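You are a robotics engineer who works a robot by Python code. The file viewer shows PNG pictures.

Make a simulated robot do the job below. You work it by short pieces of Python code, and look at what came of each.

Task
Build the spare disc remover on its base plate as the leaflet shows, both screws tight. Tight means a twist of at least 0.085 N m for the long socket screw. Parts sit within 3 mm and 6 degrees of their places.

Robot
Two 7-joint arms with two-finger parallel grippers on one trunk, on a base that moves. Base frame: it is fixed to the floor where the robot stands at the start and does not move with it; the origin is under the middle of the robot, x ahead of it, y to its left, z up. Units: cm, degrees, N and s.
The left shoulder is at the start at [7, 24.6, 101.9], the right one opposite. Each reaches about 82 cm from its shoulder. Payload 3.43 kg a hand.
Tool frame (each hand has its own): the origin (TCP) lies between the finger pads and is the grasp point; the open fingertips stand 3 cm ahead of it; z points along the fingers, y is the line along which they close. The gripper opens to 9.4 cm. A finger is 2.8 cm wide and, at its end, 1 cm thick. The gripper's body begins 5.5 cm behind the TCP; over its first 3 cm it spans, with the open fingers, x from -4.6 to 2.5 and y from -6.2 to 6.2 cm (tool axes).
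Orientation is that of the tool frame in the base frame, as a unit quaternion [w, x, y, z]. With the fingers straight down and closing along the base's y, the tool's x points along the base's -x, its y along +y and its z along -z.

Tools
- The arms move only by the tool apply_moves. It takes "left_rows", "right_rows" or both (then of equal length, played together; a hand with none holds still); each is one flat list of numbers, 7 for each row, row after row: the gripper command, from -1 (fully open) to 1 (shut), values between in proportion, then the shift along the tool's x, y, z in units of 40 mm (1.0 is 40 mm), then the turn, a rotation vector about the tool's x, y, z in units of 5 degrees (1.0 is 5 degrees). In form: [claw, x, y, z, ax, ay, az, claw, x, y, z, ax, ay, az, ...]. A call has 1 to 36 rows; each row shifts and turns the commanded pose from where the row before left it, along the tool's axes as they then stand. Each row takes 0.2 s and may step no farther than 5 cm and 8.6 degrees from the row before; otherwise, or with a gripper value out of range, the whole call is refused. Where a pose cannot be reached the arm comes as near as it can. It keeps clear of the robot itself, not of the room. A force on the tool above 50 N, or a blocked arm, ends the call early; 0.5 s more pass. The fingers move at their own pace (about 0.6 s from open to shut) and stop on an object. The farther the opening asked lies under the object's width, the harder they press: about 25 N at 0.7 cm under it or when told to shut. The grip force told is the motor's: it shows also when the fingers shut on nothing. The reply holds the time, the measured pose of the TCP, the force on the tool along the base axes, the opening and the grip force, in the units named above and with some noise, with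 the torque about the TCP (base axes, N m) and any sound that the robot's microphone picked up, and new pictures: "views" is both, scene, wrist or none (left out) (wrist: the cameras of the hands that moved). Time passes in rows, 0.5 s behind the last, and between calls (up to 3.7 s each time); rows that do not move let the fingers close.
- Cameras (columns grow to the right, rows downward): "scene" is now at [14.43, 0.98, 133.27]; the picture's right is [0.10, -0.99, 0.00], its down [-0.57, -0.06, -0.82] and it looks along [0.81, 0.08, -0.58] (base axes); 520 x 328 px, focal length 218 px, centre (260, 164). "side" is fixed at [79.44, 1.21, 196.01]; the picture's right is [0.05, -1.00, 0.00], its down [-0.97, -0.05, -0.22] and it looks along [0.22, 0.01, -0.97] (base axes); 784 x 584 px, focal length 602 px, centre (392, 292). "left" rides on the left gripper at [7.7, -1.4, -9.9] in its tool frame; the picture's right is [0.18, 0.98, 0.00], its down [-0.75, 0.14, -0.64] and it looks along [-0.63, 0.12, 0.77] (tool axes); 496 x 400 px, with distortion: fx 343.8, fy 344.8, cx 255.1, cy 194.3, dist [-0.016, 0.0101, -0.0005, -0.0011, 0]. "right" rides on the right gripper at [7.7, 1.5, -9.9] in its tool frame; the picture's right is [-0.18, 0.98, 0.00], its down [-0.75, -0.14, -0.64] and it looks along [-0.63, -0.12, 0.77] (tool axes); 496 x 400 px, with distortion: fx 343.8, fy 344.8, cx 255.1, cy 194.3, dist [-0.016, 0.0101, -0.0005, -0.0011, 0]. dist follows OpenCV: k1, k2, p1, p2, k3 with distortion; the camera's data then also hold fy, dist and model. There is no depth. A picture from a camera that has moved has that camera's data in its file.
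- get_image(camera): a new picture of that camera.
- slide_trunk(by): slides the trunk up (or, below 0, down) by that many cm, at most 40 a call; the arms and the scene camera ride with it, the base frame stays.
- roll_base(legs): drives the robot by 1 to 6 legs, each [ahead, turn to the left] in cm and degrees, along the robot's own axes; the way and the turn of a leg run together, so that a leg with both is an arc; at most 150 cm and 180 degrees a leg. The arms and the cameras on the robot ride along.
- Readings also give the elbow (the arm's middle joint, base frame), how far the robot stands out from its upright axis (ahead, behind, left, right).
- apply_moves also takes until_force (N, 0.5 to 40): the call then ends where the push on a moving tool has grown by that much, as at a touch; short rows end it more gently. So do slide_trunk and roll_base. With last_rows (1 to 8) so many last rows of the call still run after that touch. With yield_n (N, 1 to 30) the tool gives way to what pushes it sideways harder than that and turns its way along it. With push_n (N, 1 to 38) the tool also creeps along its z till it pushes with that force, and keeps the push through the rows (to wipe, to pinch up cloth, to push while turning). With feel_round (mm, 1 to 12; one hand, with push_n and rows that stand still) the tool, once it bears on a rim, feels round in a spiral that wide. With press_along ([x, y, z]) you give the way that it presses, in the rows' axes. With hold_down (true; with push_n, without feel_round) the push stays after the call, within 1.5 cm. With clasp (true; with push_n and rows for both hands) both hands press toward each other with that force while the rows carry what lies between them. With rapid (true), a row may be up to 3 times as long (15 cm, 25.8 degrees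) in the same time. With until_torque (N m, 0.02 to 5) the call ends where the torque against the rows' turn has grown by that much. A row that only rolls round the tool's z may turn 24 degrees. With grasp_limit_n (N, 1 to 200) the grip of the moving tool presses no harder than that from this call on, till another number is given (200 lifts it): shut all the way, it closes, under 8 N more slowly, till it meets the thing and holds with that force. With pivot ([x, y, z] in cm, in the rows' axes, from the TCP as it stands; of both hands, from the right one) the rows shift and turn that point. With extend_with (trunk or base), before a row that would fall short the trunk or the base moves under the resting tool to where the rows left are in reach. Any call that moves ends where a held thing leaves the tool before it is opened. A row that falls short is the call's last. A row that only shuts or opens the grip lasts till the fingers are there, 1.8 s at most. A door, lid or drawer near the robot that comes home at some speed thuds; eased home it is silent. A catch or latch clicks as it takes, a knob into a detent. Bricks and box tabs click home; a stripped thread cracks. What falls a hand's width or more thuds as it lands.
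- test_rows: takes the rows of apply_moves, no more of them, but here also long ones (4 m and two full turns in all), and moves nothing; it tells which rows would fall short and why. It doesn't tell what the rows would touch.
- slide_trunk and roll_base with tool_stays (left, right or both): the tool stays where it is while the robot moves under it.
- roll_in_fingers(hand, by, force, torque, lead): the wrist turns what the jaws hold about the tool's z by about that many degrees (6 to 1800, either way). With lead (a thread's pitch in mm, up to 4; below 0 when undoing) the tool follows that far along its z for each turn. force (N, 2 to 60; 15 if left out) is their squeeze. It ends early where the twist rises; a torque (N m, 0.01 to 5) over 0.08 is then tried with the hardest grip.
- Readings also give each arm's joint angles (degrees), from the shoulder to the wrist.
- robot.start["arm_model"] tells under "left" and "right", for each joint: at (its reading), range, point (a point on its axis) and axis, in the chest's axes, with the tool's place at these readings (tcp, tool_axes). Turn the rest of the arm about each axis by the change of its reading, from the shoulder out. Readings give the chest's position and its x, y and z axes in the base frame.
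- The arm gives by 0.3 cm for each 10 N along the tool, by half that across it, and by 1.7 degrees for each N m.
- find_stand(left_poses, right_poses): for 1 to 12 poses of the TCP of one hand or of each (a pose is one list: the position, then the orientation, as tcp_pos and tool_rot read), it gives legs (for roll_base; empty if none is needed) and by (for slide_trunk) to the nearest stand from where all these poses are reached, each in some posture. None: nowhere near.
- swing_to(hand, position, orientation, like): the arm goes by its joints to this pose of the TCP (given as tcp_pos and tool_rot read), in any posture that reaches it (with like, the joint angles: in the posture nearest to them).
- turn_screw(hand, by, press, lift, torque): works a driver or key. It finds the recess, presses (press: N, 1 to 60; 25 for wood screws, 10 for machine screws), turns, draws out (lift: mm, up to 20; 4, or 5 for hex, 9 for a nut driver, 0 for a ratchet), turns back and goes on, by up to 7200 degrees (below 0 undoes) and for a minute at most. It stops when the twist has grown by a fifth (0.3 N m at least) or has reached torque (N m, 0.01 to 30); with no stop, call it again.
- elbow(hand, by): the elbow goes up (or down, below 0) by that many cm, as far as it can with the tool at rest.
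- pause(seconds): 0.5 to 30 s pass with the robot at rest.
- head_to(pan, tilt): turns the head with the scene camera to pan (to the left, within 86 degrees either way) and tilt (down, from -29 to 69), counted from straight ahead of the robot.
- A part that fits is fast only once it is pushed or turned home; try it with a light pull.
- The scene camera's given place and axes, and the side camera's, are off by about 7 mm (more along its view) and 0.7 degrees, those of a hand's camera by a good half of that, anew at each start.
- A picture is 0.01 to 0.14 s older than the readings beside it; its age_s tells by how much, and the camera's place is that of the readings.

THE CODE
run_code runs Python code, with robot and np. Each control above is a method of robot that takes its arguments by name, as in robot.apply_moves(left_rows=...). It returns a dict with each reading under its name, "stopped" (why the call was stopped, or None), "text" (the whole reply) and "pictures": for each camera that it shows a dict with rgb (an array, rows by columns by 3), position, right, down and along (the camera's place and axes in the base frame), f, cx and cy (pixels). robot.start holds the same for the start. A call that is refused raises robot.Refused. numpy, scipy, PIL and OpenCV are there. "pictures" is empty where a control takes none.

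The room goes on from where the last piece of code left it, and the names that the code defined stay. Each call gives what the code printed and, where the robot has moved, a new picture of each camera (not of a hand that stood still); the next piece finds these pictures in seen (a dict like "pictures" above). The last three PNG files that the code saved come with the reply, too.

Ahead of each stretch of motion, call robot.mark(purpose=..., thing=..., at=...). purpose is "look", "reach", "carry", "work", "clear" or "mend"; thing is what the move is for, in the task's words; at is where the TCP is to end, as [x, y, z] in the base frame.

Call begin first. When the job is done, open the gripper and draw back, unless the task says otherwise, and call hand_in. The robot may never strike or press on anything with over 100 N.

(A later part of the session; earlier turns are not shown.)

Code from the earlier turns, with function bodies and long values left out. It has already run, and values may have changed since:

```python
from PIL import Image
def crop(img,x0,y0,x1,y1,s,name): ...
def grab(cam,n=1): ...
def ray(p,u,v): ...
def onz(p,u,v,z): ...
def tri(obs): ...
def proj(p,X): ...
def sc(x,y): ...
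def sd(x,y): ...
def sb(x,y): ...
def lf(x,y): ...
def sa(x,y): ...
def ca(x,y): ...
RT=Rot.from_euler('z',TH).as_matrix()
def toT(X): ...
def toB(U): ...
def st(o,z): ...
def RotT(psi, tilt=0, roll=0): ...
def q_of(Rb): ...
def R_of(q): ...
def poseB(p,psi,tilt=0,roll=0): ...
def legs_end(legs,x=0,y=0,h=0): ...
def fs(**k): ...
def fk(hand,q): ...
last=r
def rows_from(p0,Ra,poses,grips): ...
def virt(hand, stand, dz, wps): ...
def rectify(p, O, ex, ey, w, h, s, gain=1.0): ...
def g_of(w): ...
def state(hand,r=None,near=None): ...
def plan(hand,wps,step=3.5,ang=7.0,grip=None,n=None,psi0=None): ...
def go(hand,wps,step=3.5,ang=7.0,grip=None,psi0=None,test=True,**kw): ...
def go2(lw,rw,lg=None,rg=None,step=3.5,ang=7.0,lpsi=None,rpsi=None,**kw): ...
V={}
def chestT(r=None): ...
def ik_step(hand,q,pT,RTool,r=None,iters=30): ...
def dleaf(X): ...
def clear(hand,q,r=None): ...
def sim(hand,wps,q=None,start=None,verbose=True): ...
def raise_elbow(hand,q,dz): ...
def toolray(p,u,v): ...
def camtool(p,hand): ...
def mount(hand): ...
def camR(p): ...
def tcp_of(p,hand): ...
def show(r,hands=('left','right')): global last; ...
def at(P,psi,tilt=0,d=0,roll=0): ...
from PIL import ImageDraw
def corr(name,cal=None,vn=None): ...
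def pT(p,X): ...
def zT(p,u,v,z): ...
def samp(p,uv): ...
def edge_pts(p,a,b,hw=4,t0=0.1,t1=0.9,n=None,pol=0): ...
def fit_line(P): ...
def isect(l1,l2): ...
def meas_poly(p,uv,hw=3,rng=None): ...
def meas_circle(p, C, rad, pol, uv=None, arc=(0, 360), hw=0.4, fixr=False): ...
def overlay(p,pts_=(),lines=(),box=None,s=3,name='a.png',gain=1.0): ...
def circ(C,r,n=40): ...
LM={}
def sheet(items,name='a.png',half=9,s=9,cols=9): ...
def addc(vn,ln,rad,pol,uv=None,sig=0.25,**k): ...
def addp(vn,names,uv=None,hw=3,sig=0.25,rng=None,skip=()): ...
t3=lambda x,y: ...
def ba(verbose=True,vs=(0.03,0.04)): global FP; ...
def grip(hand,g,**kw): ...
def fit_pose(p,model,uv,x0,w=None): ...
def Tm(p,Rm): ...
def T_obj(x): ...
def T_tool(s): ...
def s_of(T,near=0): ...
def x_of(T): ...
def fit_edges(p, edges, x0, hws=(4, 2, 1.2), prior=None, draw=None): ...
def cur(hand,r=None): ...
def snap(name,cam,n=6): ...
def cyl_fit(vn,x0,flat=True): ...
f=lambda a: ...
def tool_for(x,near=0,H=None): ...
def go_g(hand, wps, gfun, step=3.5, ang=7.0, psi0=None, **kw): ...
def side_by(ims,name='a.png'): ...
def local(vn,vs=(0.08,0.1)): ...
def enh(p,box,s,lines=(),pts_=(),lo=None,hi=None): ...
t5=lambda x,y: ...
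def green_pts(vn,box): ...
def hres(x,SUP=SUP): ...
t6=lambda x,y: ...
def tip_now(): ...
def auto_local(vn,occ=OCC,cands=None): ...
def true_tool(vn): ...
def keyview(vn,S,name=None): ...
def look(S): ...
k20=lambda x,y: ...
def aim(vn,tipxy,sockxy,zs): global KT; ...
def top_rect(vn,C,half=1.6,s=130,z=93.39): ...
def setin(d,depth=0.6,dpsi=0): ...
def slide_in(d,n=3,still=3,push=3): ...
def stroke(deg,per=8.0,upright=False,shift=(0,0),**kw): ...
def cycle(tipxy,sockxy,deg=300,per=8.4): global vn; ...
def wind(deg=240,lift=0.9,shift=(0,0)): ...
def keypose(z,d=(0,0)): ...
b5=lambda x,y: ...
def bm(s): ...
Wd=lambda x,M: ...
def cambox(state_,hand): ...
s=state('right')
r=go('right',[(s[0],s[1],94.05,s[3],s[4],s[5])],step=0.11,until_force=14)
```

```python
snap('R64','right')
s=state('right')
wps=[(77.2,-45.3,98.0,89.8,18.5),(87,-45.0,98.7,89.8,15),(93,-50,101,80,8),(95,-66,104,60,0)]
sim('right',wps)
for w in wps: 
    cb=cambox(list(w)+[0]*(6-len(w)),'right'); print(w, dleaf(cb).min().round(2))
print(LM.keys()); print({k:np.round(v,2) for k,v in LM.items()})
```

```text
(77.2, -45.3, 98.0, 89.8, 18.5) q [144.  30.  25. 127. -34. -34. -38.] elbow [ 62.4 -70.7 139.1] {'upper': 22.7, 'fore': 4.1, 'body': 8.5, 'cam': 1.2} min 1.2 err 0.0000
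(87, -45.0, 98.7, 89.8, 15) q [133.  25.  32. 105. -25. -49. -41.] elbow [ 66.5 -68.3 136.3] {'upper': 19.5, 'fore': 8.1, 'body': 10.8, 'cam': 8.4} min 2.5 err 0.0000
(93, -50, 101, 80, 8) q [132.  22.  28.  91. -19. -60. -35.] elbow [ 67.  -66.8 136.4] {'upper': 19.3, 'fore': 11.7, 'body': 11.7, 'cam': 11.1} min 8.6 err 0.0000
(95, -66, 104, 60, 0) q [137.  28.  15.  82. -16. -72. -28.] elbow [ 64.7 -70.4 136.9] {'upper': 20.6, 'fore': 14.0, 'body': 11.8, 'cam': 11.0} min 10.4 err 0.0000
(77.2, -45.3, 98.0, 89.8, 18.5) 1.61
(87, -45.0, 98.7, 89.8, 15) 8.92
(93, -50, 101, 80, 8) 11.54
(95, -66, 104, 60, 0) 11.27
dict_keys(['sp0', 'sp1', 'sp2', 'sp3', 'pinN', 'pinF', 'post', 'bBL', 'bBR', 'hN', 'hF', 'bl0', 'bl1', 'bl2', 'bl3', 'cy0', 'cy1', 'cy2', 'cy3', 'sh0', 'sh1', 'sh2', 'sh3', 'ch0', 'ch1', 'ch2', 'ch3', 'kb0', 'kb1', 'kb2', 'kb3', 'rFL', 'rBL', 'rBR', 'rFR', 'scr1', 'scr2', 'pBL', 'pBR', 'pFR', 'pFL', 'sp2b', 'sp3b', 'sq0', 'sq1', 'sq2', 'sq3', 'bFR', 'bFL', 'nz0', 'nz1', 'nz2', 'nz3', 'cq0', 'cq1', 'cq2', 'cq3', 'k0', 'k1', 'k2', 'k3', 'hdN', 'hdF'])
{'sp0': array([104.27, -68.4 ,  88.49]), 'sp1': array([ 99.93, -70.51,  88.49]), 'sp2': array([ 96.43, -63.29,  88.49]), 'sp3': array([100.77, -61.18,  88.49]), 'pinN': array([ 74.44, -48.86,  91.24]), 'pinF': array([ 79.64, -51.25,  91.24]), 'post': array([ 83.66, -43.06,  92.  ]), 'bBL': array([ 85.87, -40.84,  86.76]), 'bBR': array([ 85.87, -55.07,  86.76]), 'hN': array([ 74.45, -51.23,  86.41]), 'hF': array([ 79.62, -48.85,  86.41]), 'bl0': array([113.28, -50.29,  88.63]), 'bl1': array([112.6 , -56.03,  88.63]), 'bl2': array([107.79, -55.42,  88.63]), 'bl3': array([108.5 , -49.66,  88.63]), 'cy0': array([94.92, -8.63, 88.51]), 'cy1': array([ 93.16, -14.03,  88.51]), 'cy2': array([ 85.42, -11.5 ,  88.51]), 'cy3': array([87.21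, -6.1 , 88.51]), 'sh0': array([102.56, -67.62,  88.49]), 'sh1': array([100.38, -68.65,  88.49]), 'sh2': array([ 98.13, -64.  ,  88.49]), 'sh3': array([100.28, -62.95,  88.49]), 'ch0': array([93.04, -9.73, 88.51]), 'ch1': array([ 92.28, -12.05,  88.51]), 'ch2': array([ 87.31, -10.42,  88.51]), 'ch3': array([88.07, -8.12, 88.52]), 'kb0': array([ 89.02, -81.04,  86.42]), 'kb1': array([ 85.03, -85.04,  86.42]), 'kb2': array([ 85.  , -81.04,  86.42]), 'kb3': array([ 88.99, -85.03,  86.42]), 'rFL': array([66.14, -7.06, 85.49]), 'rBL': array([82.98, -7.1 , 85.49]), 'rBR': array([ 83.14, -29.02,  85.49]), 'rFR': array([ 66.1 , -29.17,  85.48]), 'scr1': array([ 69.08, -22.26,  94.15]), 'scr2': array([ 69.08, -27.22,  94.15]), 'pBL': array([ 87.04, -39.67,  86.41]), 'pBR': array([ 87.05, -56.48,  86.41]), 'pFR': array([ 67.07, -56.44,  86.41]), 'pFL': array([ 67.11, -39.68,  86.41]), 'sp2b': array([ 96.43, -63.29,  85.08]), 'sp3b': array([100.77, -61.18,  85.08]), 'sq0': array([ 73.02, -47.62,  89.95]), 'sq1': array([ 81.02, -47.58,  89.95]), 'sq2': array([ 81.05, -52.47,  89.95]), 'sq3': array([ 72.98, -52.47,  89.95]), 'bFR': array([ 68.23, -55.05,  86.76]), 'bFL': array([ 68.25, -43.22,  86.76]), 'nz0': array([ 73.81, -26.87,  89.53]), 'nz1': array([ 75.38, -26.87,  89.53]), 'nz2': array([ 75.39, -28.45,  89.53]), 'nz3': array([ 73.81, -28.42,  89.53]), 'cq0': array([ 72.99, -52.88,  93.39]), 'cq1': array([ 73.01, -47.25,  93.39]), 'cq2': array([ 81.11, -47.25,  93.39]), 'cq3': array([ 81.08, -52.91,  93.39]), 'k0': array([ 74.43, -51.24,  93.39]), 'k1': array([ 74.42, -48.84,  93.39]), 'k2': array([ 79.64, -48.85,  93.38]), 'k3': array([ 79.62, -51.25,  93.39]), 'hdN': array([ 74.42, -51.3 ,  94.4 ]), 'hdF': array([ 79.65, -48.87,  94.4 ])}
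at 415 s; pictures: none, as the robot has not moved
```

```python
robot.mark(purpose='clear',thing='blue pusher',at=list(toB([77.6,-45.2,97.9])))
r=grip('right',g_of(6.8))
s=state('right')
r=go('right',[(77.2,-45.25,96.3,89.8,18.5),(77.4,-45.1,97.9,89.8,17.0)],step=1.2,until_force=8)
snap('R65','right'); snap('S10','side')
p=corr('R65')
bl=[(74.2,-47.07,93.39),(80.0,-47.07,93.39),(80.0,-42.3,93.39),(74.2,-42.3,93.39),(74.2,-47.07,93.39)]
cy=[LM[k] for k in('cq0','cq1','cq2','cq3','cq0')]
overlay(p,lines=[[pT(p,x) for x in bl],[pT(p,x) for x in cy]],s=2.5,name='a.png')
```

```text
t 416.1 stopped: None chest z 120.04
  right cam-pose [ 77.25  -45.229  94.474  89.78   18.484   0.243] read [ 77.249 -45.216  94.39 ] F [ 0.666 -0.079 -0.9  ] M [ 0.    -0.036  0.   ] w 6.76 g 0.1
     q [138.0, 26.9, 23.3, 126.2, -37.9, -27.5, -38.9] elbow [ 64.61  -69.576 137.91 ] {'upper': 21.1, 'fore': 2.2, 'body': 8.4, 'cam': 2.6}
  extra {'left_mean force': [0.04, 0.28, -0.25], 'right_mean force': [0.1, 0.28, 0.31], "right joints allow a turn about the tool's z of": [280.0, -160.0]}
t 417.9 stopped: None chest z 120.04
  right cam-pose [ 77.175 -45.064  97.579  89.744  17.461   0.047] read [ 77.296 -45.127  97.48 ] F [ 0.034 -0.86   0.4  ] M [-0.005 -0.008  0.03 ] w 6.76 g 0.1
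     q [143.1, 27.7, 24.5, 127.4, -34.1, -32.8, -37.2] elbow [ 63.04  -70.053 139.38 ] {'upper': 22.6, 'fore': 4.2, 'body': 8.7, 'cam': 1.4}
  extra {"right joints allow a turn about the tool's z of": [260.0, -170.0]}
Traceback (most recent call last):
  File "code94", line 9, in <module>
    overlay(p,lines=[[pT(p,x) for x in bl],[pT(p,x) for x in cy]],s=2.5,name='a.png')
    ~~~~~~~^^^^^^^^^^^^^^^^^^^^^^^^^^^^^^^^^^^^^^^^^^^^^^^^^^^^^^^^^^^^^^^^^^^^^^^^^^
  File "code18", line 58, in overlay
    for L in lines: d.line([f(q) for q in L],fill=(0,255,0))
                            ~^^^
  File "code18", line 55, in <lambda>
    f=lambda q:((q[0]+.5-x0)*s,(q[1]+.5-y0)*s)
                                ~^^^
IndexError: index 1 is out of bounds for axis 0 with size 1
at 418 s; pictures: scene, right, side
```

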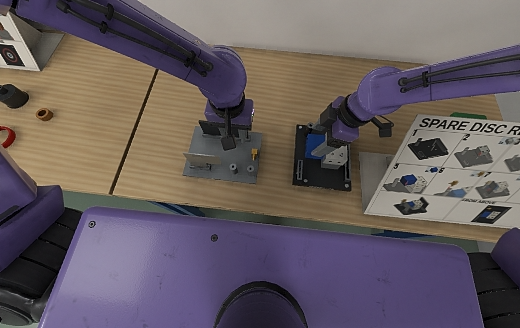

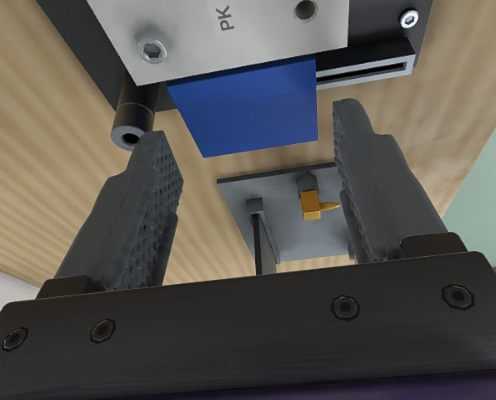

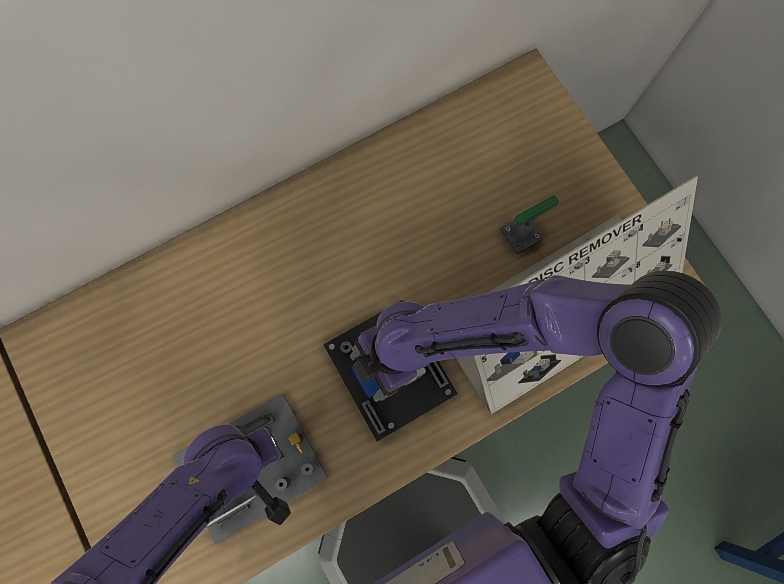

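```python
overlay(p,lines=[pT(p,bl),pT(p,cy),pT(p,circ(LM['post'],1.0)) ],s=2.5,name='a.png')
overlay(p,box=(90,0,440,280),s=4,name='b.png',gain=1.3)
```

```text
at 418 s; pictures: a.png, b.png
```

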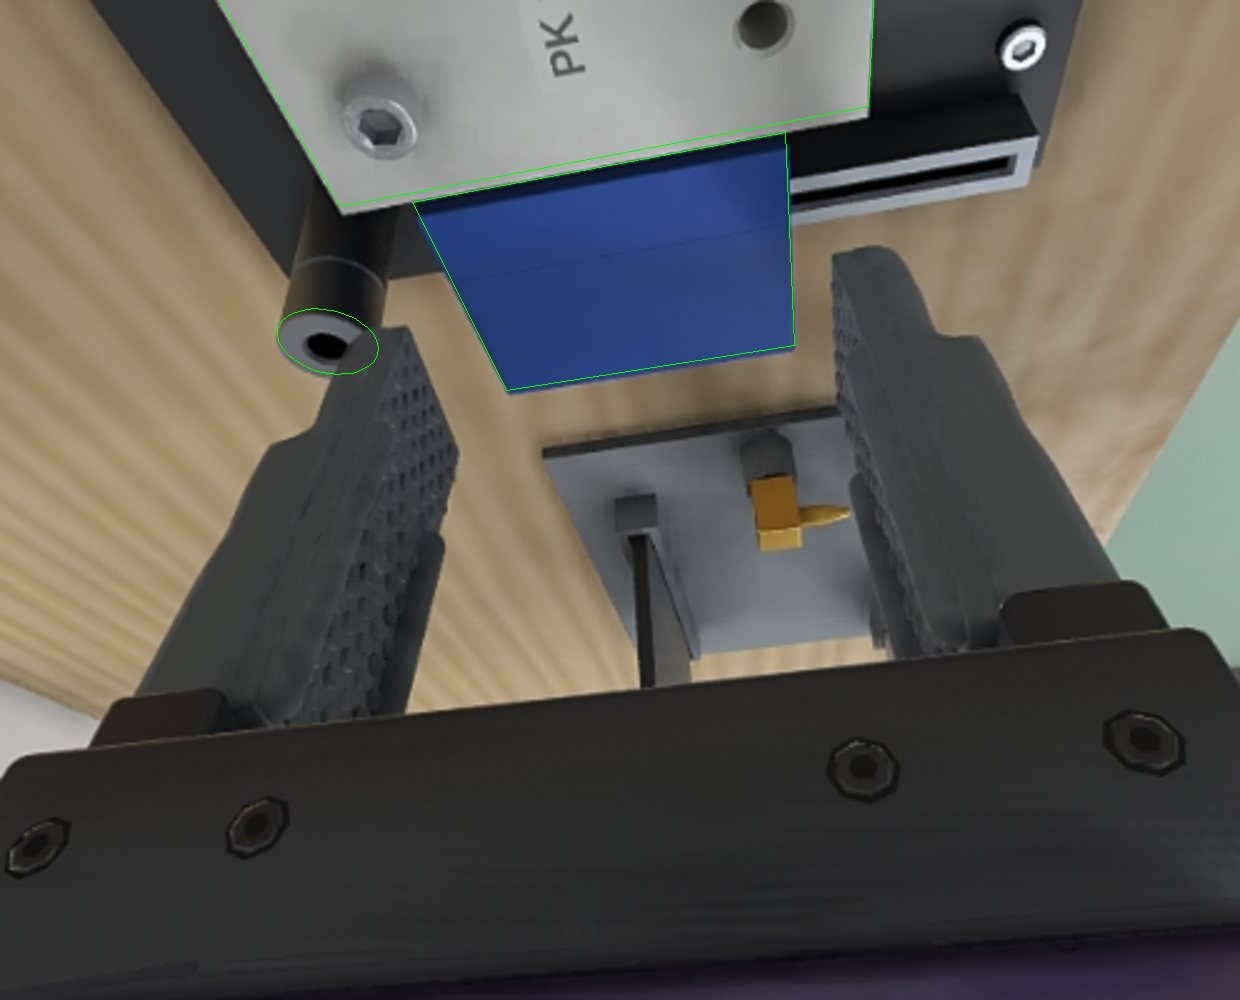

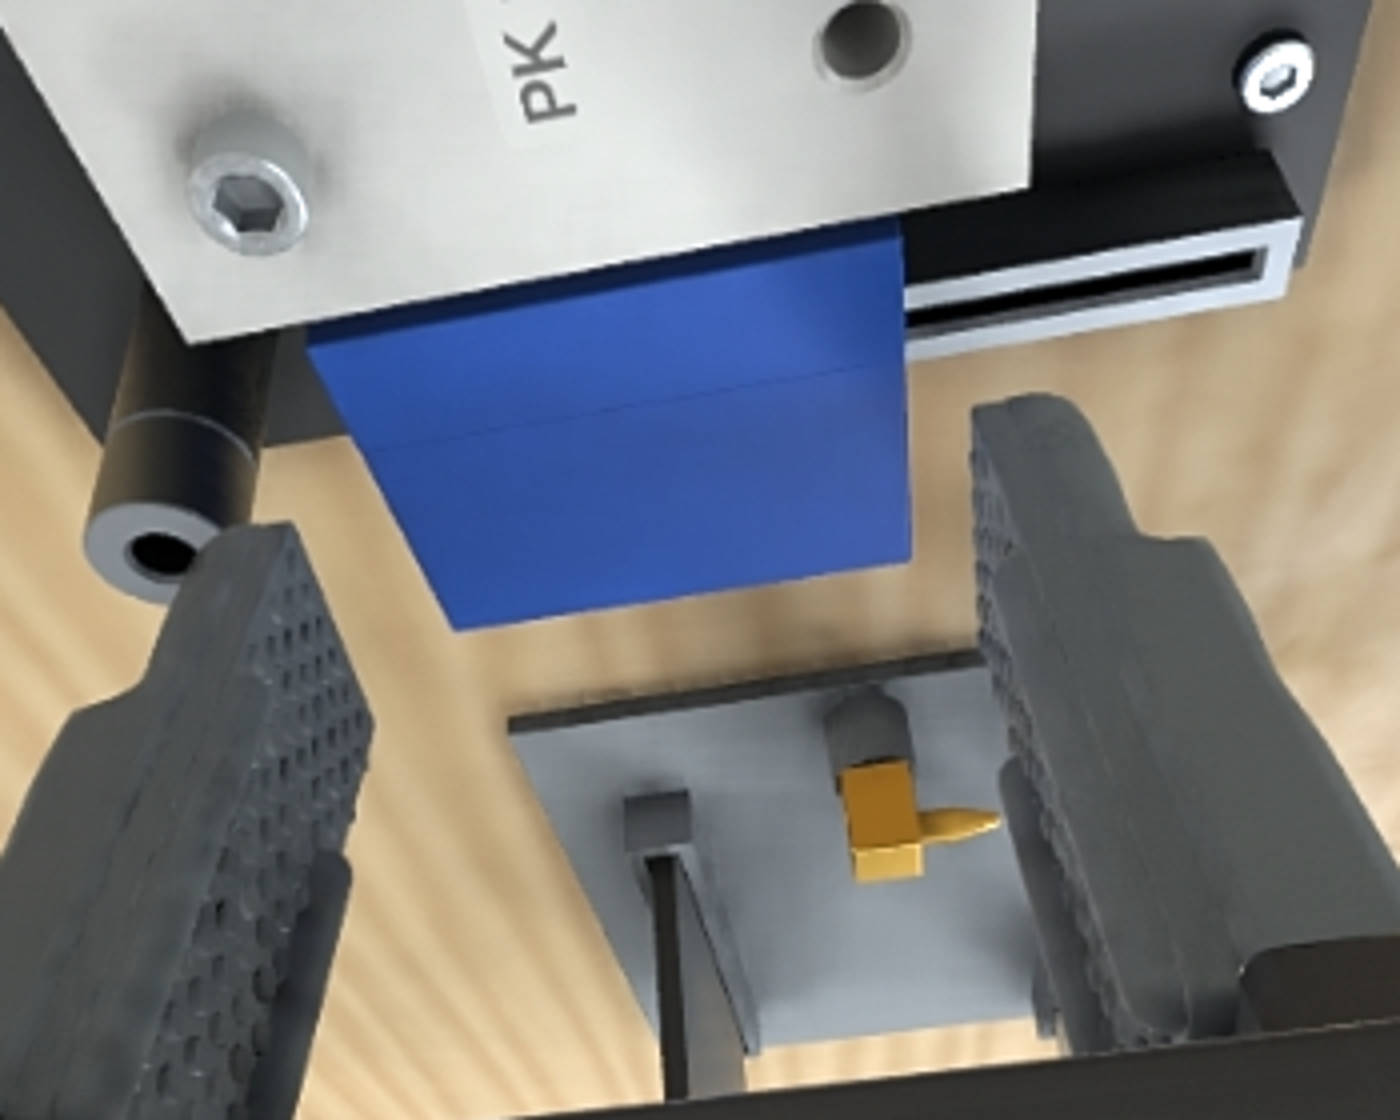

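```python
def vcam(hand,s):
    m,Rc=mount(hand);T=T_tool(s);p=dict(V['R65'] if hand=='right' else V['L22']);p.pop('_R',None)
    p['position']=toB(T[:3,3]+T[:3,:3]@m);p['right'],p['down'],p['along']=(RT@T[:3,:3]@Rc).T;return corr(p)
key=dict(post=LM['post'],noz=LM['post']+[0,0,3],longF=(84.6,-55,87.8),longN=(69.5,-55,87.8),longTop=(77,-55,95))
print({k:(v['range']) if isinstance(v,dict) and 'range' in v else None for k,v in robot.start['arm_model']['right'].items()} if isinstance(robot.start['arm_model']['right'],dict) else '')
for fin in [(93,-62,98,135,10),(94,-60,97,150,10),(95,-58,97,165,10),(96,-57,97,175,10),(94,-63,98,140,15),(95,-61,98,150,18)]:
    print('==',fin)
    wps=[(87,-46,98.7,92,15),(93,-51,99,110,12),fin]
    sim('right',wps)
    c=vcam('right',fin);print(' cam',toT(c['position']),{k:np.round(pT(c,v)[0]) for k,v in key.items()})
    rows=plan('right',wps);print(robot.test_rows(right_rows=rows)['text'][:300])
```

```text
{'at': None, 'range': None, 'point': None, 'axis': None, 'slides': None, 'tcp': None, 'tool_axes': None}
== (93, -62, 98, 135, 10)
(87, -46, 98.7, 92, 15) q [132.  27.  31. 105. -25. -50. -43.] elbow [ 66.4 -69.1 136.1] {'upper': 19.4, 'fore': 7.8, 'body': 9.8, 'cam': 8.5} min 2.6 err 0.0000
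(93, -51, 99, 110, 12) q [123.  29.  37.  87. -22. -69. -63.] elbow [ 68.3 -70.  132.3] {'upper': 15.9, 'fore': 10.0, 'body': 12.3, 'cam': 16.9} min 8.3 err 0.0000
(93, -62, 98, 135, 10) q [120.  41.  37.  82. -27. -81. -91.] elbow [ 66.3 -74.9 129.8] {'upper': 14.6, 'fore': 8.3, 'body': 10.5, 'cam': 21.1} min 8.3 err 0.0000
 cam [ 98.399 -69.726 106.16 ] {'post': array([218., 286.]), 'noz': array([217., 318.]), 'longF': array([286., 177.]), 'longN': array([405., 233.]), 'longTop': array([373., 284.])}
every row is in reach
== (94, -60, 97, 150, 10)
(87, -46, 98.7, 92, 15) q [132.  27.  31. 105. -25. -50. -43.] elbow [ 66.4 -69.1 136.1] {'upper': 19.4, 'fore': 7.8, 'body': 9.8, 'cam': 8.5} min 2.6 err 0.0000
(93, -51, 99, 110, 12) q [123.  29.  37.  87. -22. -69. -63.] elbow [ 68.3 -70.  132.3] {'upper': 15.9, 'fore': 10.0, 'body': 12.3, 'cam': 16.9} min 8.3 err 0.0000
(94, -60, 97, 150, 10) q [ 115.   37.   42.   78.  -28.  -84. -102.] elbow [ 68.1 -73.2 128.5] {'upper': 12.6, 'fore': 8.1, 'body': 12.6, 'cam': 24.2} min 8.1 err 0.0000
 cam [101.214 -66.065 105.16 ] {'post': array([180., 287.]), 'noz': array([176., 322.]), 'longF': array([279., 185.]), 'longN': array([367., 257.]), 'longTop': array([345., 305.])}
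every row is in reach
== (95, -58, 97, 165, 10)
(87, -46, 98.7, 92, 15) q [132.  27.  31. 105. -25. -50. -43.] elbow [ 66.4 -69.1 136.1] {'upper': 19.4, 'fore': 7.8, 'body': 9.8, 'cam': 8.5} min 2.6 err 0.0000
(93, -51, 99, 110, 12) q [123.  29.  37.  87. -22. -69. -63.] elbow [ 68.3 -70.  132.3] {'upper': 15.9, 'fore': 10.0, 'body': 12.3, 'cam': 16.9} min 8.3 err 0.0000
(95, -58, 97, 165, 10) q [ 112.   33.   46.   74.  -29.  -88. -113.] elbow [ 69.4 -71.4 127.6] {'upper': 11.2, 'fore': 7.8, 'body': 14.8, 'cam': 26.7} min 7.8 err 0.0000
 cam [103.538 -61.991 105.16 ] {'post': array([146., 277.]), 'noz': array([139., 312.]), 'longF': array([272., 188.]), 'longN': array([327., 269.]), 'longTop': array([315., 312.])}
every row is in reach
== (96, -57, 97, 175, 10)
(87, -46, 98.7, 92, 15) q [132.  27.  31. 105. -25. -50. -43.] elbow [ 66.4 -69.1 136.1] {'upper': 19.4, 'fore': 7.8, 'body': 9.8, 'cam': 8.5} min 2.6 err 0.0000
(93, -51, 99, 110, 12) q [123.  29.  37.  87. -22. -69. -63.] elbow [ 68.3 -70.  132.3] {'upper': 15.9, 'fore': 10.0, 'body': 12.3, 'cam': 16.9} min 8.3 err 0.0000
(96, -57, 97, 175, 10) q [ 109.   30.   48.   70.  -29.  -91. -121.] elbow [ 70.3 -70.1 126.9] {'upper': 10.2, 'fore': 7.6, 'body': 16.8, 'cam': 28.2} min 7.6 err 0.0000
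 cam [105.102 -59.448 105.16 ] {'post': array([124., 271.]), 'noz': array([115., 308.]), 'longF': array([263., 195.]), 'longN': array([296., 277.]), 'longTop': array([290., 319.])}
every row is in reach
== (94, -63, 98, 140, 15)
(87, -46, 98.7, 92, 15) q [132.  27.  31. 105. -25. -50. -43.] elbow [ 66.4 -69.1 136.1] {'upper': 19.4, 'fore': 7.8, 'body': 9.8, 'cam': 8.5} min 2.6 err 0.0000
(93, -51, 99, 110, 12) q [123.  29.  37.  87. -22. -69. -63.] elbow [ 68.3 -70.  132.3] {'upper': 15.9, 'fore': 10.0, 'body': 12.3, 'cam': 16.9} min 8.3 err 0.0000
(94, -63, 98, 140, 15) q [115.  40.  41.  73. -20. -89. -98.] elbow [ 67.4 -74.4 128.1] {'upper': 12.5, 'fore': 8.0, 'body': 12.4, 'cam': 23.6} min 8.0 err 0.0000
 cam [100.569 -70.66  105.32 ] {'post': array([201., 271.]), 'noz': array([200., 302.]), 'longF': array([273., 173.]), 'longN': array([377., 226.]), 'longTop': array([347., 276.])}
every row is in reach
== (95, -61, 98, 150, 18)
(87, -46, 98.7, 92, 15) q [132.  27.  31. 105. -25. -50. -43.] elbow [ 66.4 -69.1 136.1] {'upper': 19.4, 'fore': 7.8, 'body': 9.8, 'cam': 8.5} min 2.6 err 0.0000
(93, -51, 99, 110, 12) q [123.  29.  37.  87. -22. -69. -63.] elbow [ 68.3 -70.  132.3] {'upper': 15.9, 'fore': 10.0, 'body': 12.3, 'cam': 16.9} min 8.3 err 0.0000
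(95, -61, 98, 150, 18) q [ 110.   34.   45.   66.  -16.  -97. -105.] elbow [ 69.3 -72.1 126.8] {'upper': 10.5, 'fore': 7.5, 'body': 14.6, 'cam': 26.4} min 7.5 err 0.0000
 cam [103.12  -67.588 104.789] {'post': array([182., 254.]), 'noz': array([180., 285.]), 'longF': array([272., 161.]), 'longN': array([355., 221.]), 'longTop': array([333., 268.])}
every row is in reach
at 418 s; pictures: scene, side
```

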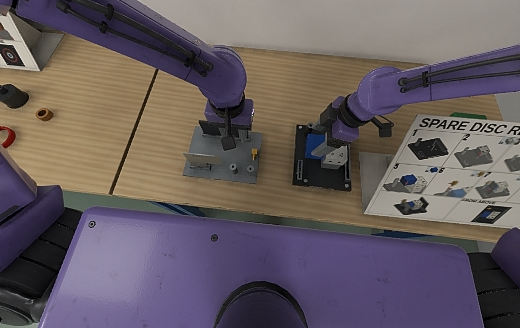

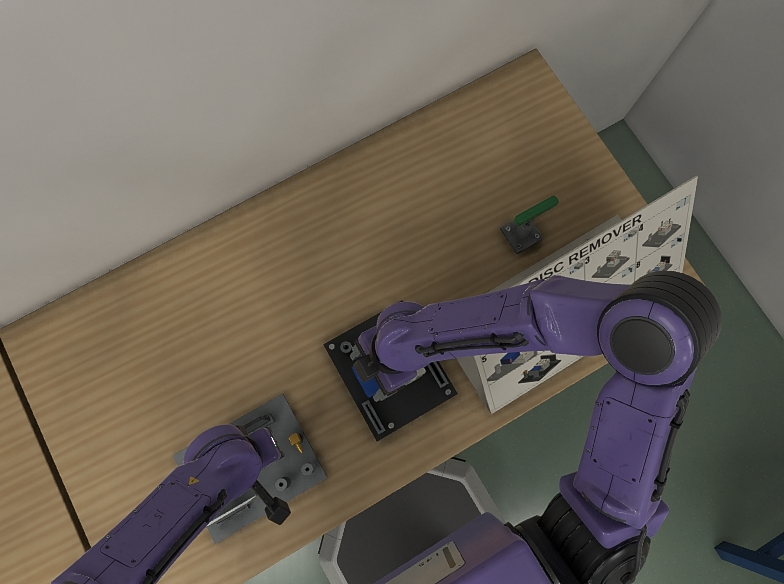

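```python
fin=(94,-65,98,135,18)
wps=[(86,-46,98.7,92,16),(92.5,-52,99,110,16),fin]
sim('right',wps)
robot.mark(purpose='clear',thing='blue pusher',at=list(toB(fin[:3])))
r=go('right',wps,step=3.0,grip=-1.0,psi0=90)
snap('R66','right',10); snap('S11','side',8); snap('L23','left',8); snap('C11','scene')
overlay(V['R66'],s=2.5,name='a.png'); overlay(V['L23'],s=2.5,name='b.png')
```

```text
(86, -46, 98.7, 92, 16) q [133.  28.  31. 107. -26. -48. -44.] elbow [ 65.9 -69.7 136.3] {'upper': 19.7, 'fore': 7.2, 'body': 9.3, 'cam': 7.7} min 2.5 err 0.0000
(92.5, -52, 99, 110, 16) q [122.  33.  38.  87. -20. -70. -66.] elbow [ 67.7 -71.7 131.6] {'upper': 15.5, 'fore': 9.4, 'body': 11.5, 'cam': 16.8} min 7.5 err 0.0000
(94, -65, 98, 135, 18) q [114.  41.  41.  70. -16. -92. -97.] elbow [ 67.1 -75.1 127.4] {'upper': 12.1, 'fore': 7.4, 'body': 12.5, 'cam': 23.2} min 7.4 err 0.0000
t 420.9 stopped: None chest z 120.07
  right cam-pose [ 93.966 -65.101  98.039 134.747  17.684   0.376] read [ 93.951 -65.124  98.02 ] F [-0.329 -0.501 -0.6  ] M [-0.025 -0.02  -0.05 ] w 9.38 g 0.2
     q [114.4, 41.2, 40.3, 70.3, -16.6, -92.1, -96.7] elbow [ 66.905 -75.152 127.57 ] {'upper': 12.2, 'fore': 7.6, 'body': 12.4, 'cam': 23.1}
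  extra {"right joints allow a turn about the tool's z of": [310.0, -90.0]}
at 421 s; pictures: scene, right, side, a.png, b.png
```

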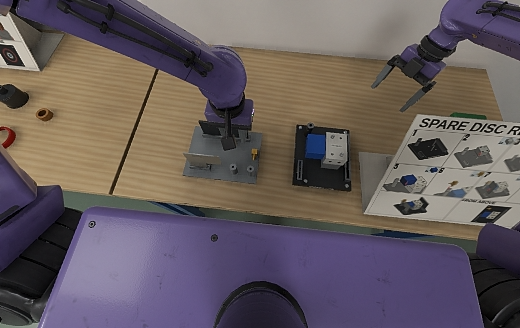

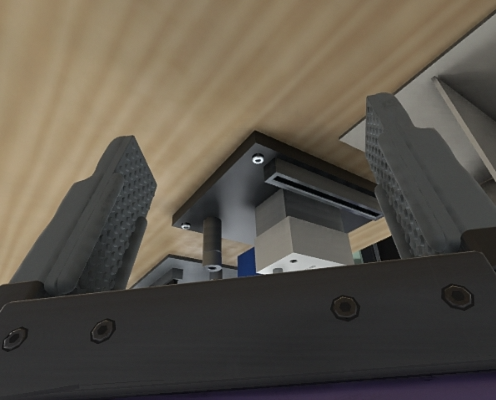

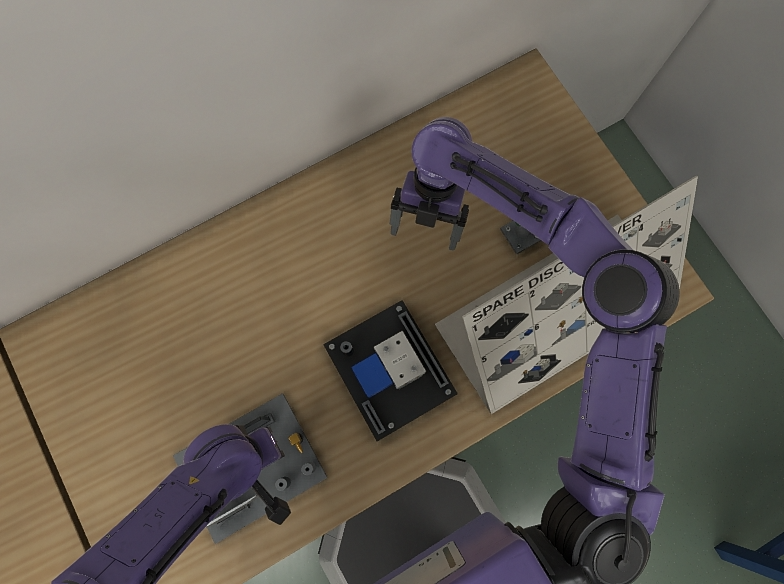

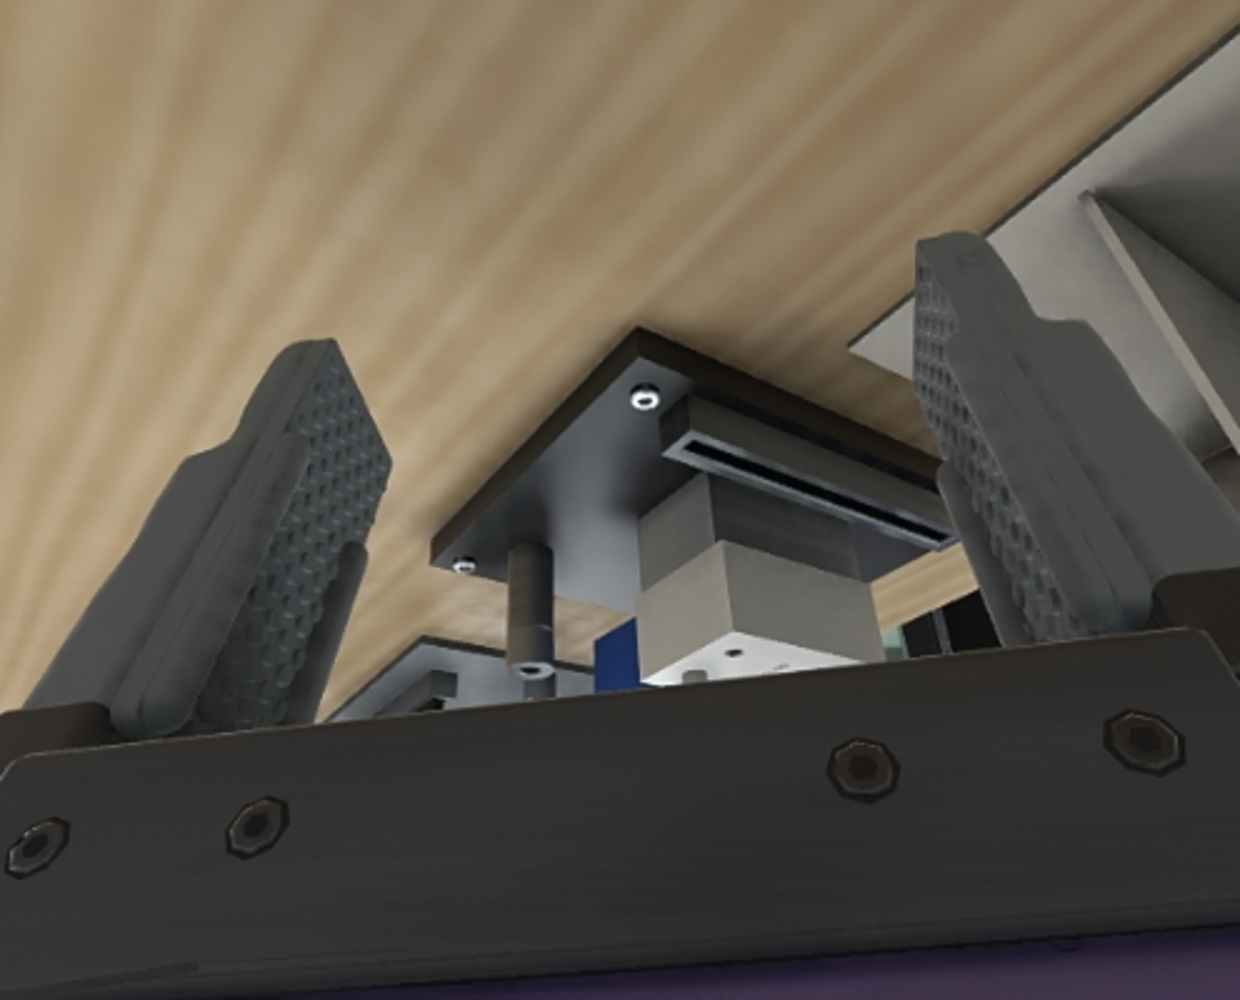

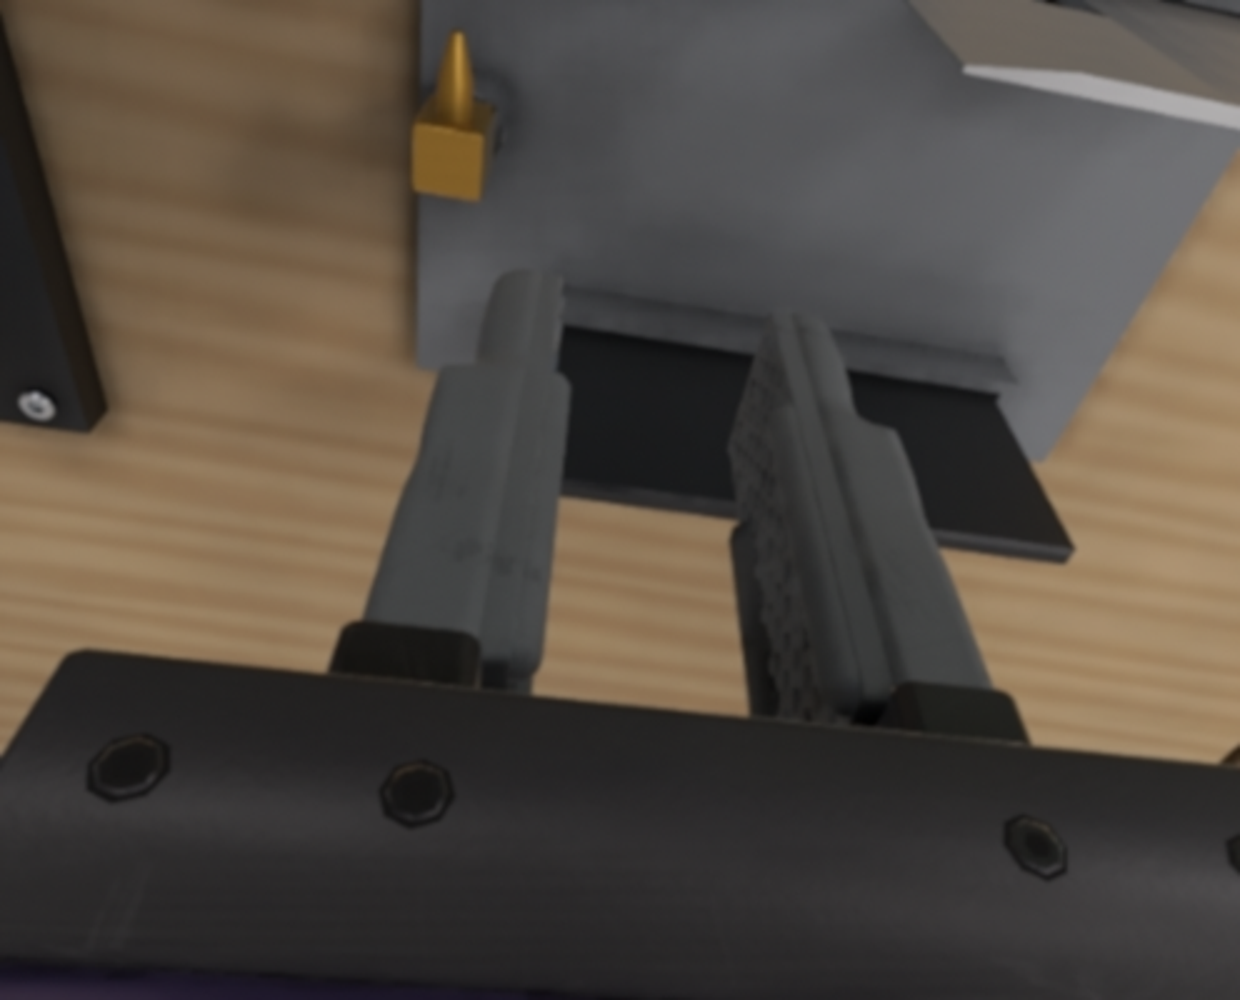

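```python
def grid_im(p,O,ex,ey,w,h,s,gain=1.0,stepg=1.0):
    im=Image.fromarray(rectify(p,O,ex,ey,w,h,s,gain));d=ImageDraw.Draw(im);O=np.array(O,float);ex=np.array(ex,float);ey=np.array(ey,float)
    ix=np.abs(ex).argmax();iy=np.abs(ey).argmax()
    for a in np.arange(0,w+.01,stepg):
        d.text((a*s+2,0),'%.1f'%(O[ix]+a*ex[ix]),fill=(255,255,0))
        for b in np.arange(0,h+.01,stepg):
            d.line([a*s-2,b*s,a*s+2,b*s],fill=(255,0,0));d.line([a*s,b*s-2,a*s,b*s+2],fill=(255,0,0))
    for b in np.arange(stepg,h+.01,stepg): d.text((2,b*s+1),'%.1f'%(O[iy]+b*ey[iy]),fill=(255,255,0))
    return im
side_by([grid_im(corr(n),(70,-28.44,92),(1,0,0),(0,0,-1),8,8,70,1.3) for n in('R65','R63')],'a.png')
p=corr('L23');uv=meas_poly(p,pT(p,[LM['nz%d'%i] for i in range(4)]),2)
print([zT(p,*q,89.53) for q in uv])
side_by([enh(p,(140,0,230,100),7,lines=[pT(p,[LM['nz%d'%i] for i in (0,1,2,3,0)])],pts_=uv)],'b.png')
print([(k,v['cam'],np.round(v['state']) if 'state' in v else '') for k,v in V.items() if v['cam']=='left'])
```

```text
[array([ 73.899, -26.88 ,  89.53 ]), array([ 75.467, -26.88 ,  89.53 ]), array([ 75.472, -28.449,  89.53 ]), array([ 73.88 , -28.457,  89.53 ])]
[('L0', 'left', ''), ('L1', 'left', ''), ('L2', 'left', ''), ('L4', 'left', array([ 90., -10.,  96.,  72.,   0.,   0.])), ('L5', 'left', array([ 90., -10.,  89.,  71.,  -0.,  -0.])), ('L6', 'left', array([ 90., -10.,  89.,  71.,  -0.,  -0.])), ('L7', 'left', array([ 77., -50., 102., -90.,   0.,  -0.])), ('L8', 'left', array([ 77., -50.,  97., -90.,  -0.,  -0.])), ('L9', 'left', array([ 77., -50.,  94., -91.,  -0.,  -0.])), ('L10', 'left', array([ 77., -50.,  94., -90.,  -0.,  -0.])), ('L11', 'left', array([ 69., -27.,  99., -90.,   0.,  -0.])), ('L12', 'left', array([ 69., -27.,  96., -90.,  -0.,  -0.])),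 ('L13', 'left', array([ 69., -27.,  96., -90.,  -0.,  -0.])), ('L14', 'left', array([ 74., -51., 105., -90.,   0.,   0.])), ('L15', 'left', array([ 74., -51.,  96., -90.,   0.,  -0.])), ('L16', 'left', array([ 75., -51.,  96., -90.,  -0.,  -0.])), ('L17', 'left', array([ 69., -23., 100., -90.,   0.,   0.])), ('L18', 'left', array([ 69., -22.,  96., -90.,  -0.,  -0.])), ('L19', 'left', array([ 80., -49., 106., -90.,  -0.,  -0.])), ('L20', 'left', array([ 80., -49.,  97., -90.,  -0.,  -0.])), ('L21', 'left', array([ 80., -49.,  97., -90.,  -0.,  -0.])), ('L22', 'left', array([ 75., -23., 100.,   0.,   0.,  -0.])), ('L23', 'left', array([ 75., -23., 100.,  -0.,   0.,  -0.]))]
at 421 s; pictures: a.png, b.png
```

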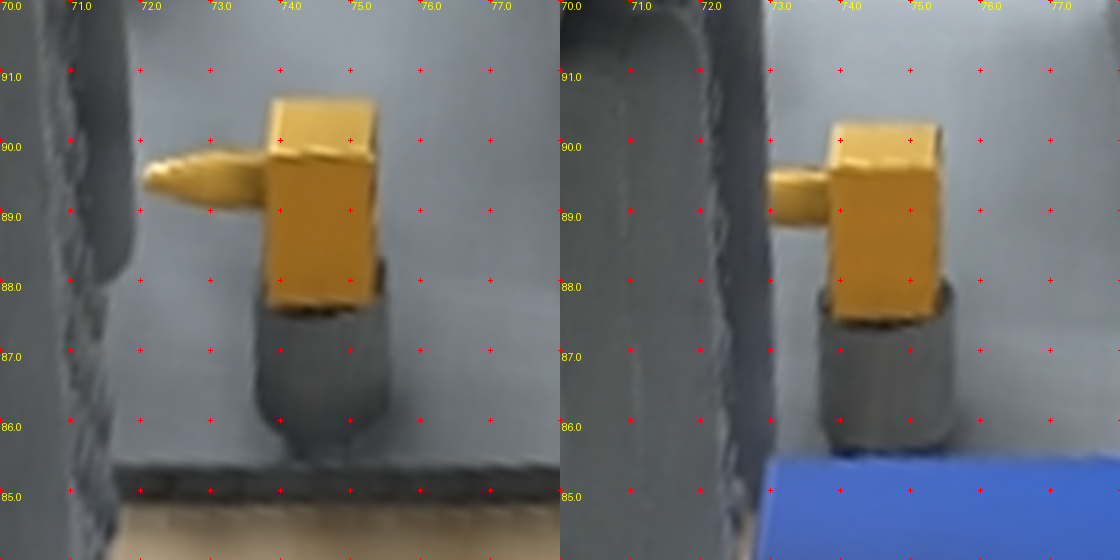

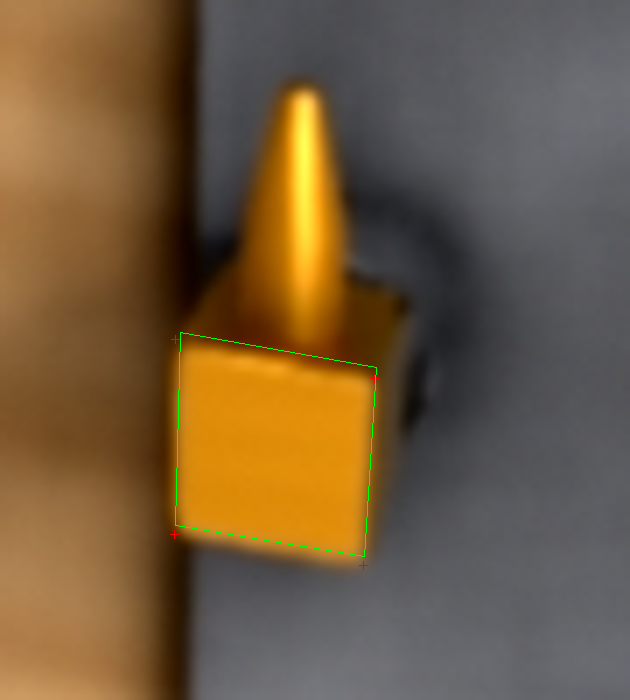

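```python
robot.mark(purpose='reach',thing='brass nozzle',at=list(toB([74.63,-27.66,90.9])))
r=go('left',[(74.6,-27.0,96.5,0),(74.63,-27.66,93.4,0)],step=2.5)
snap('L24','left',8)
p=corr('L24');uv=meas_poly(p,pT(p,[LM['nz%d'%i] for i in range(4)]),3)
print([zT(p,*q,89.6) for q in uv])
p0=corr('L23');uv0=meas_poly(p0,pT(p0,[LM['nz%d'%i] for i in range(4)]),2)
for a,b in zip(uv,uv0):
    x,e=tri([(p,*a),(p0,*b)]);print(toT(x),e)
overlay(p,pts_=uv,lines=[pT(p,[LM['nz%d'%i] for i in (0,1,2,3,0)])],s=2.5,name='a.png',gain=1.3)
```

```text
t 422.4 stopped: None chest z 120.1
  left cam-pose [ 74.632 -27.652  93.423  -0.004   0.01   -0.07 ] read [ 74.584 -27.672  93.48 ] F [-0.506  1.051 -0.3  ] M [-0.005 -0.008  0.02 ] w 3.17 g 0.1
     q [137.7, -1.1, 35.4, 119.9, -36.8, -36.6, 78.7] elbow [ 65.75  -10.538 140.02 ] {'upper': 51.0, 'fore': 27.1, 'body': 25.3, 'cam': 28.4}
  extra {"left joints allow a turn about the tool's z of": [290.0, -80.0]}
[array([ 73.836, -26.91 ,  89.6  ]), array([ 75.394, -26.894,  89.6  ]), array([ 75.389, -28.401,  89.6  ]), array([ 73.827, -28.369,  89.6  ])]
[ 73.921 -26.886  89.45 ] [0.01, 0.01]
[ 75.474 -26.879  89.49 ] [0.01, 0.01]
[ 75.414 -28.416  89.604] [0.03, 0.03]
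[ 73.769 -28.394  89.767] [0.03, 0.03]
at 422 s; pictures: scene, left, side, a.png
```

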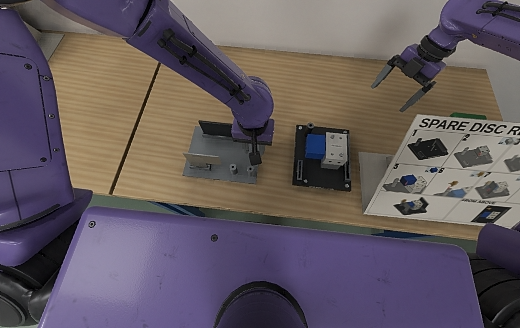

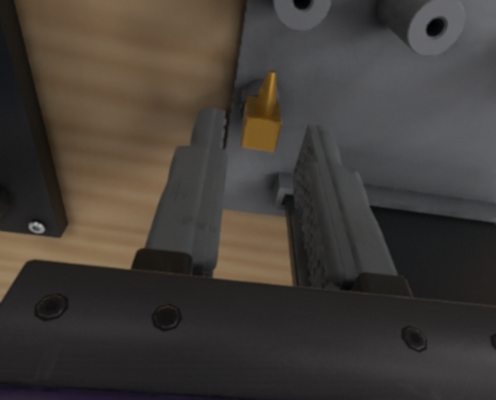

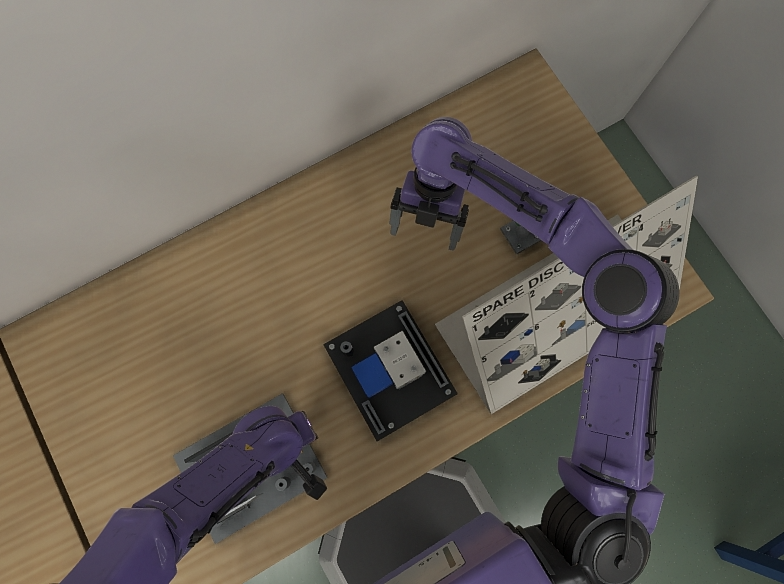

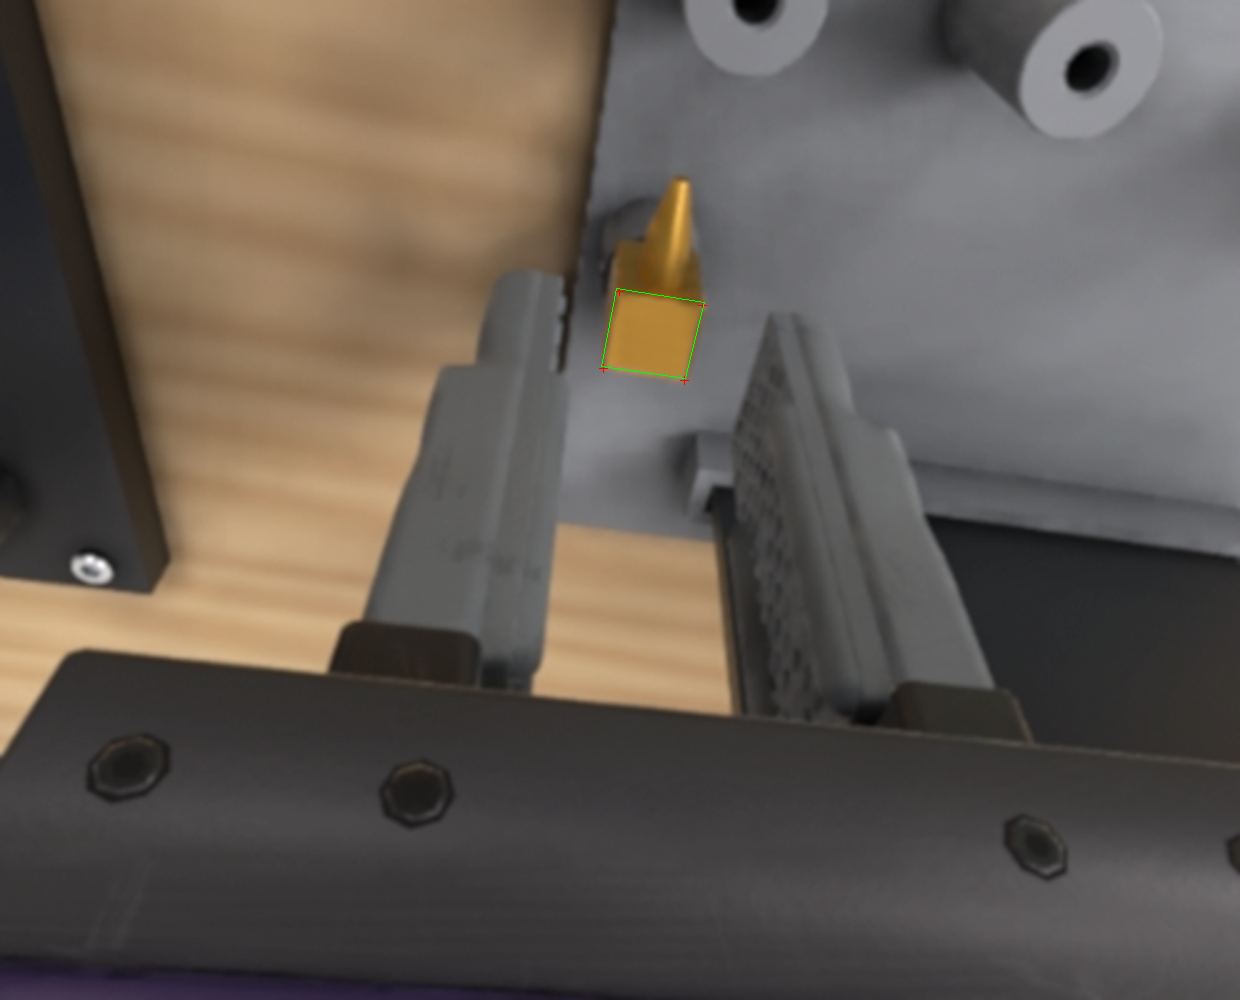

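```python
r=go('left',[(74.61,-27.65,90.85,0)],step=1.0)
snap('L25','left',8)
r=grip('left',1.0)
snap('L26','left',8)
side_by([enh(corr(n),(180,50,360,230),4) for n in('L25','L26')],'a.png')
```

```text
t 423.7 stopped: None chest z 120.09
  left cam-pose [ 74.522 -27.686  90.868   0.029   0.104  -0.128] read [ 74.417 -27.67   90.96 ] F [-0.17  0.47  0.3 ] M [-0.003  0.014 -0.03 ] w 3.17 g 0.0
     q [134.6, -4.5, 33.2, 118.5, -39.2, -32.1, 78.7] elbow [ 66.597 -11.908 138.37 ] {'upper': 49.2, 'fore': 27.0, 'body': 25.3, 'cam': 28.2}
  extra {"left joints allow a turn about the tool's z of": [290.0, -60.0]}
t 424.2 stopped: None chest z 120.09
  left cam-pose [ 74.519 -27.671  90.898   0.03    0.106  -0.12 ] read [ 74.414 -27.656  90.99 ] F [-0.337  0.58   1.   ] M [0.016 0.025 0.03 ] w 1.53 g 24.6
     q [134.6, -4.5, 33.2, 118.5, -39.2, -32.2, 78.7] elbow [ 66.535 -12.239 138.52 ] {'upper': 49.2, 'fore': 27.0, 'body': 25.3, 'cam': 28.2}
  extra {'left_mean force': [-0.2, 0.44, 0.5], 'right_mean force': [0.05, 0.05, 0.03], "left joints allow a turn about the tool's z of": [290.0, -60.0]}
at 424 s; pictures: scene, left, side, a.png
```

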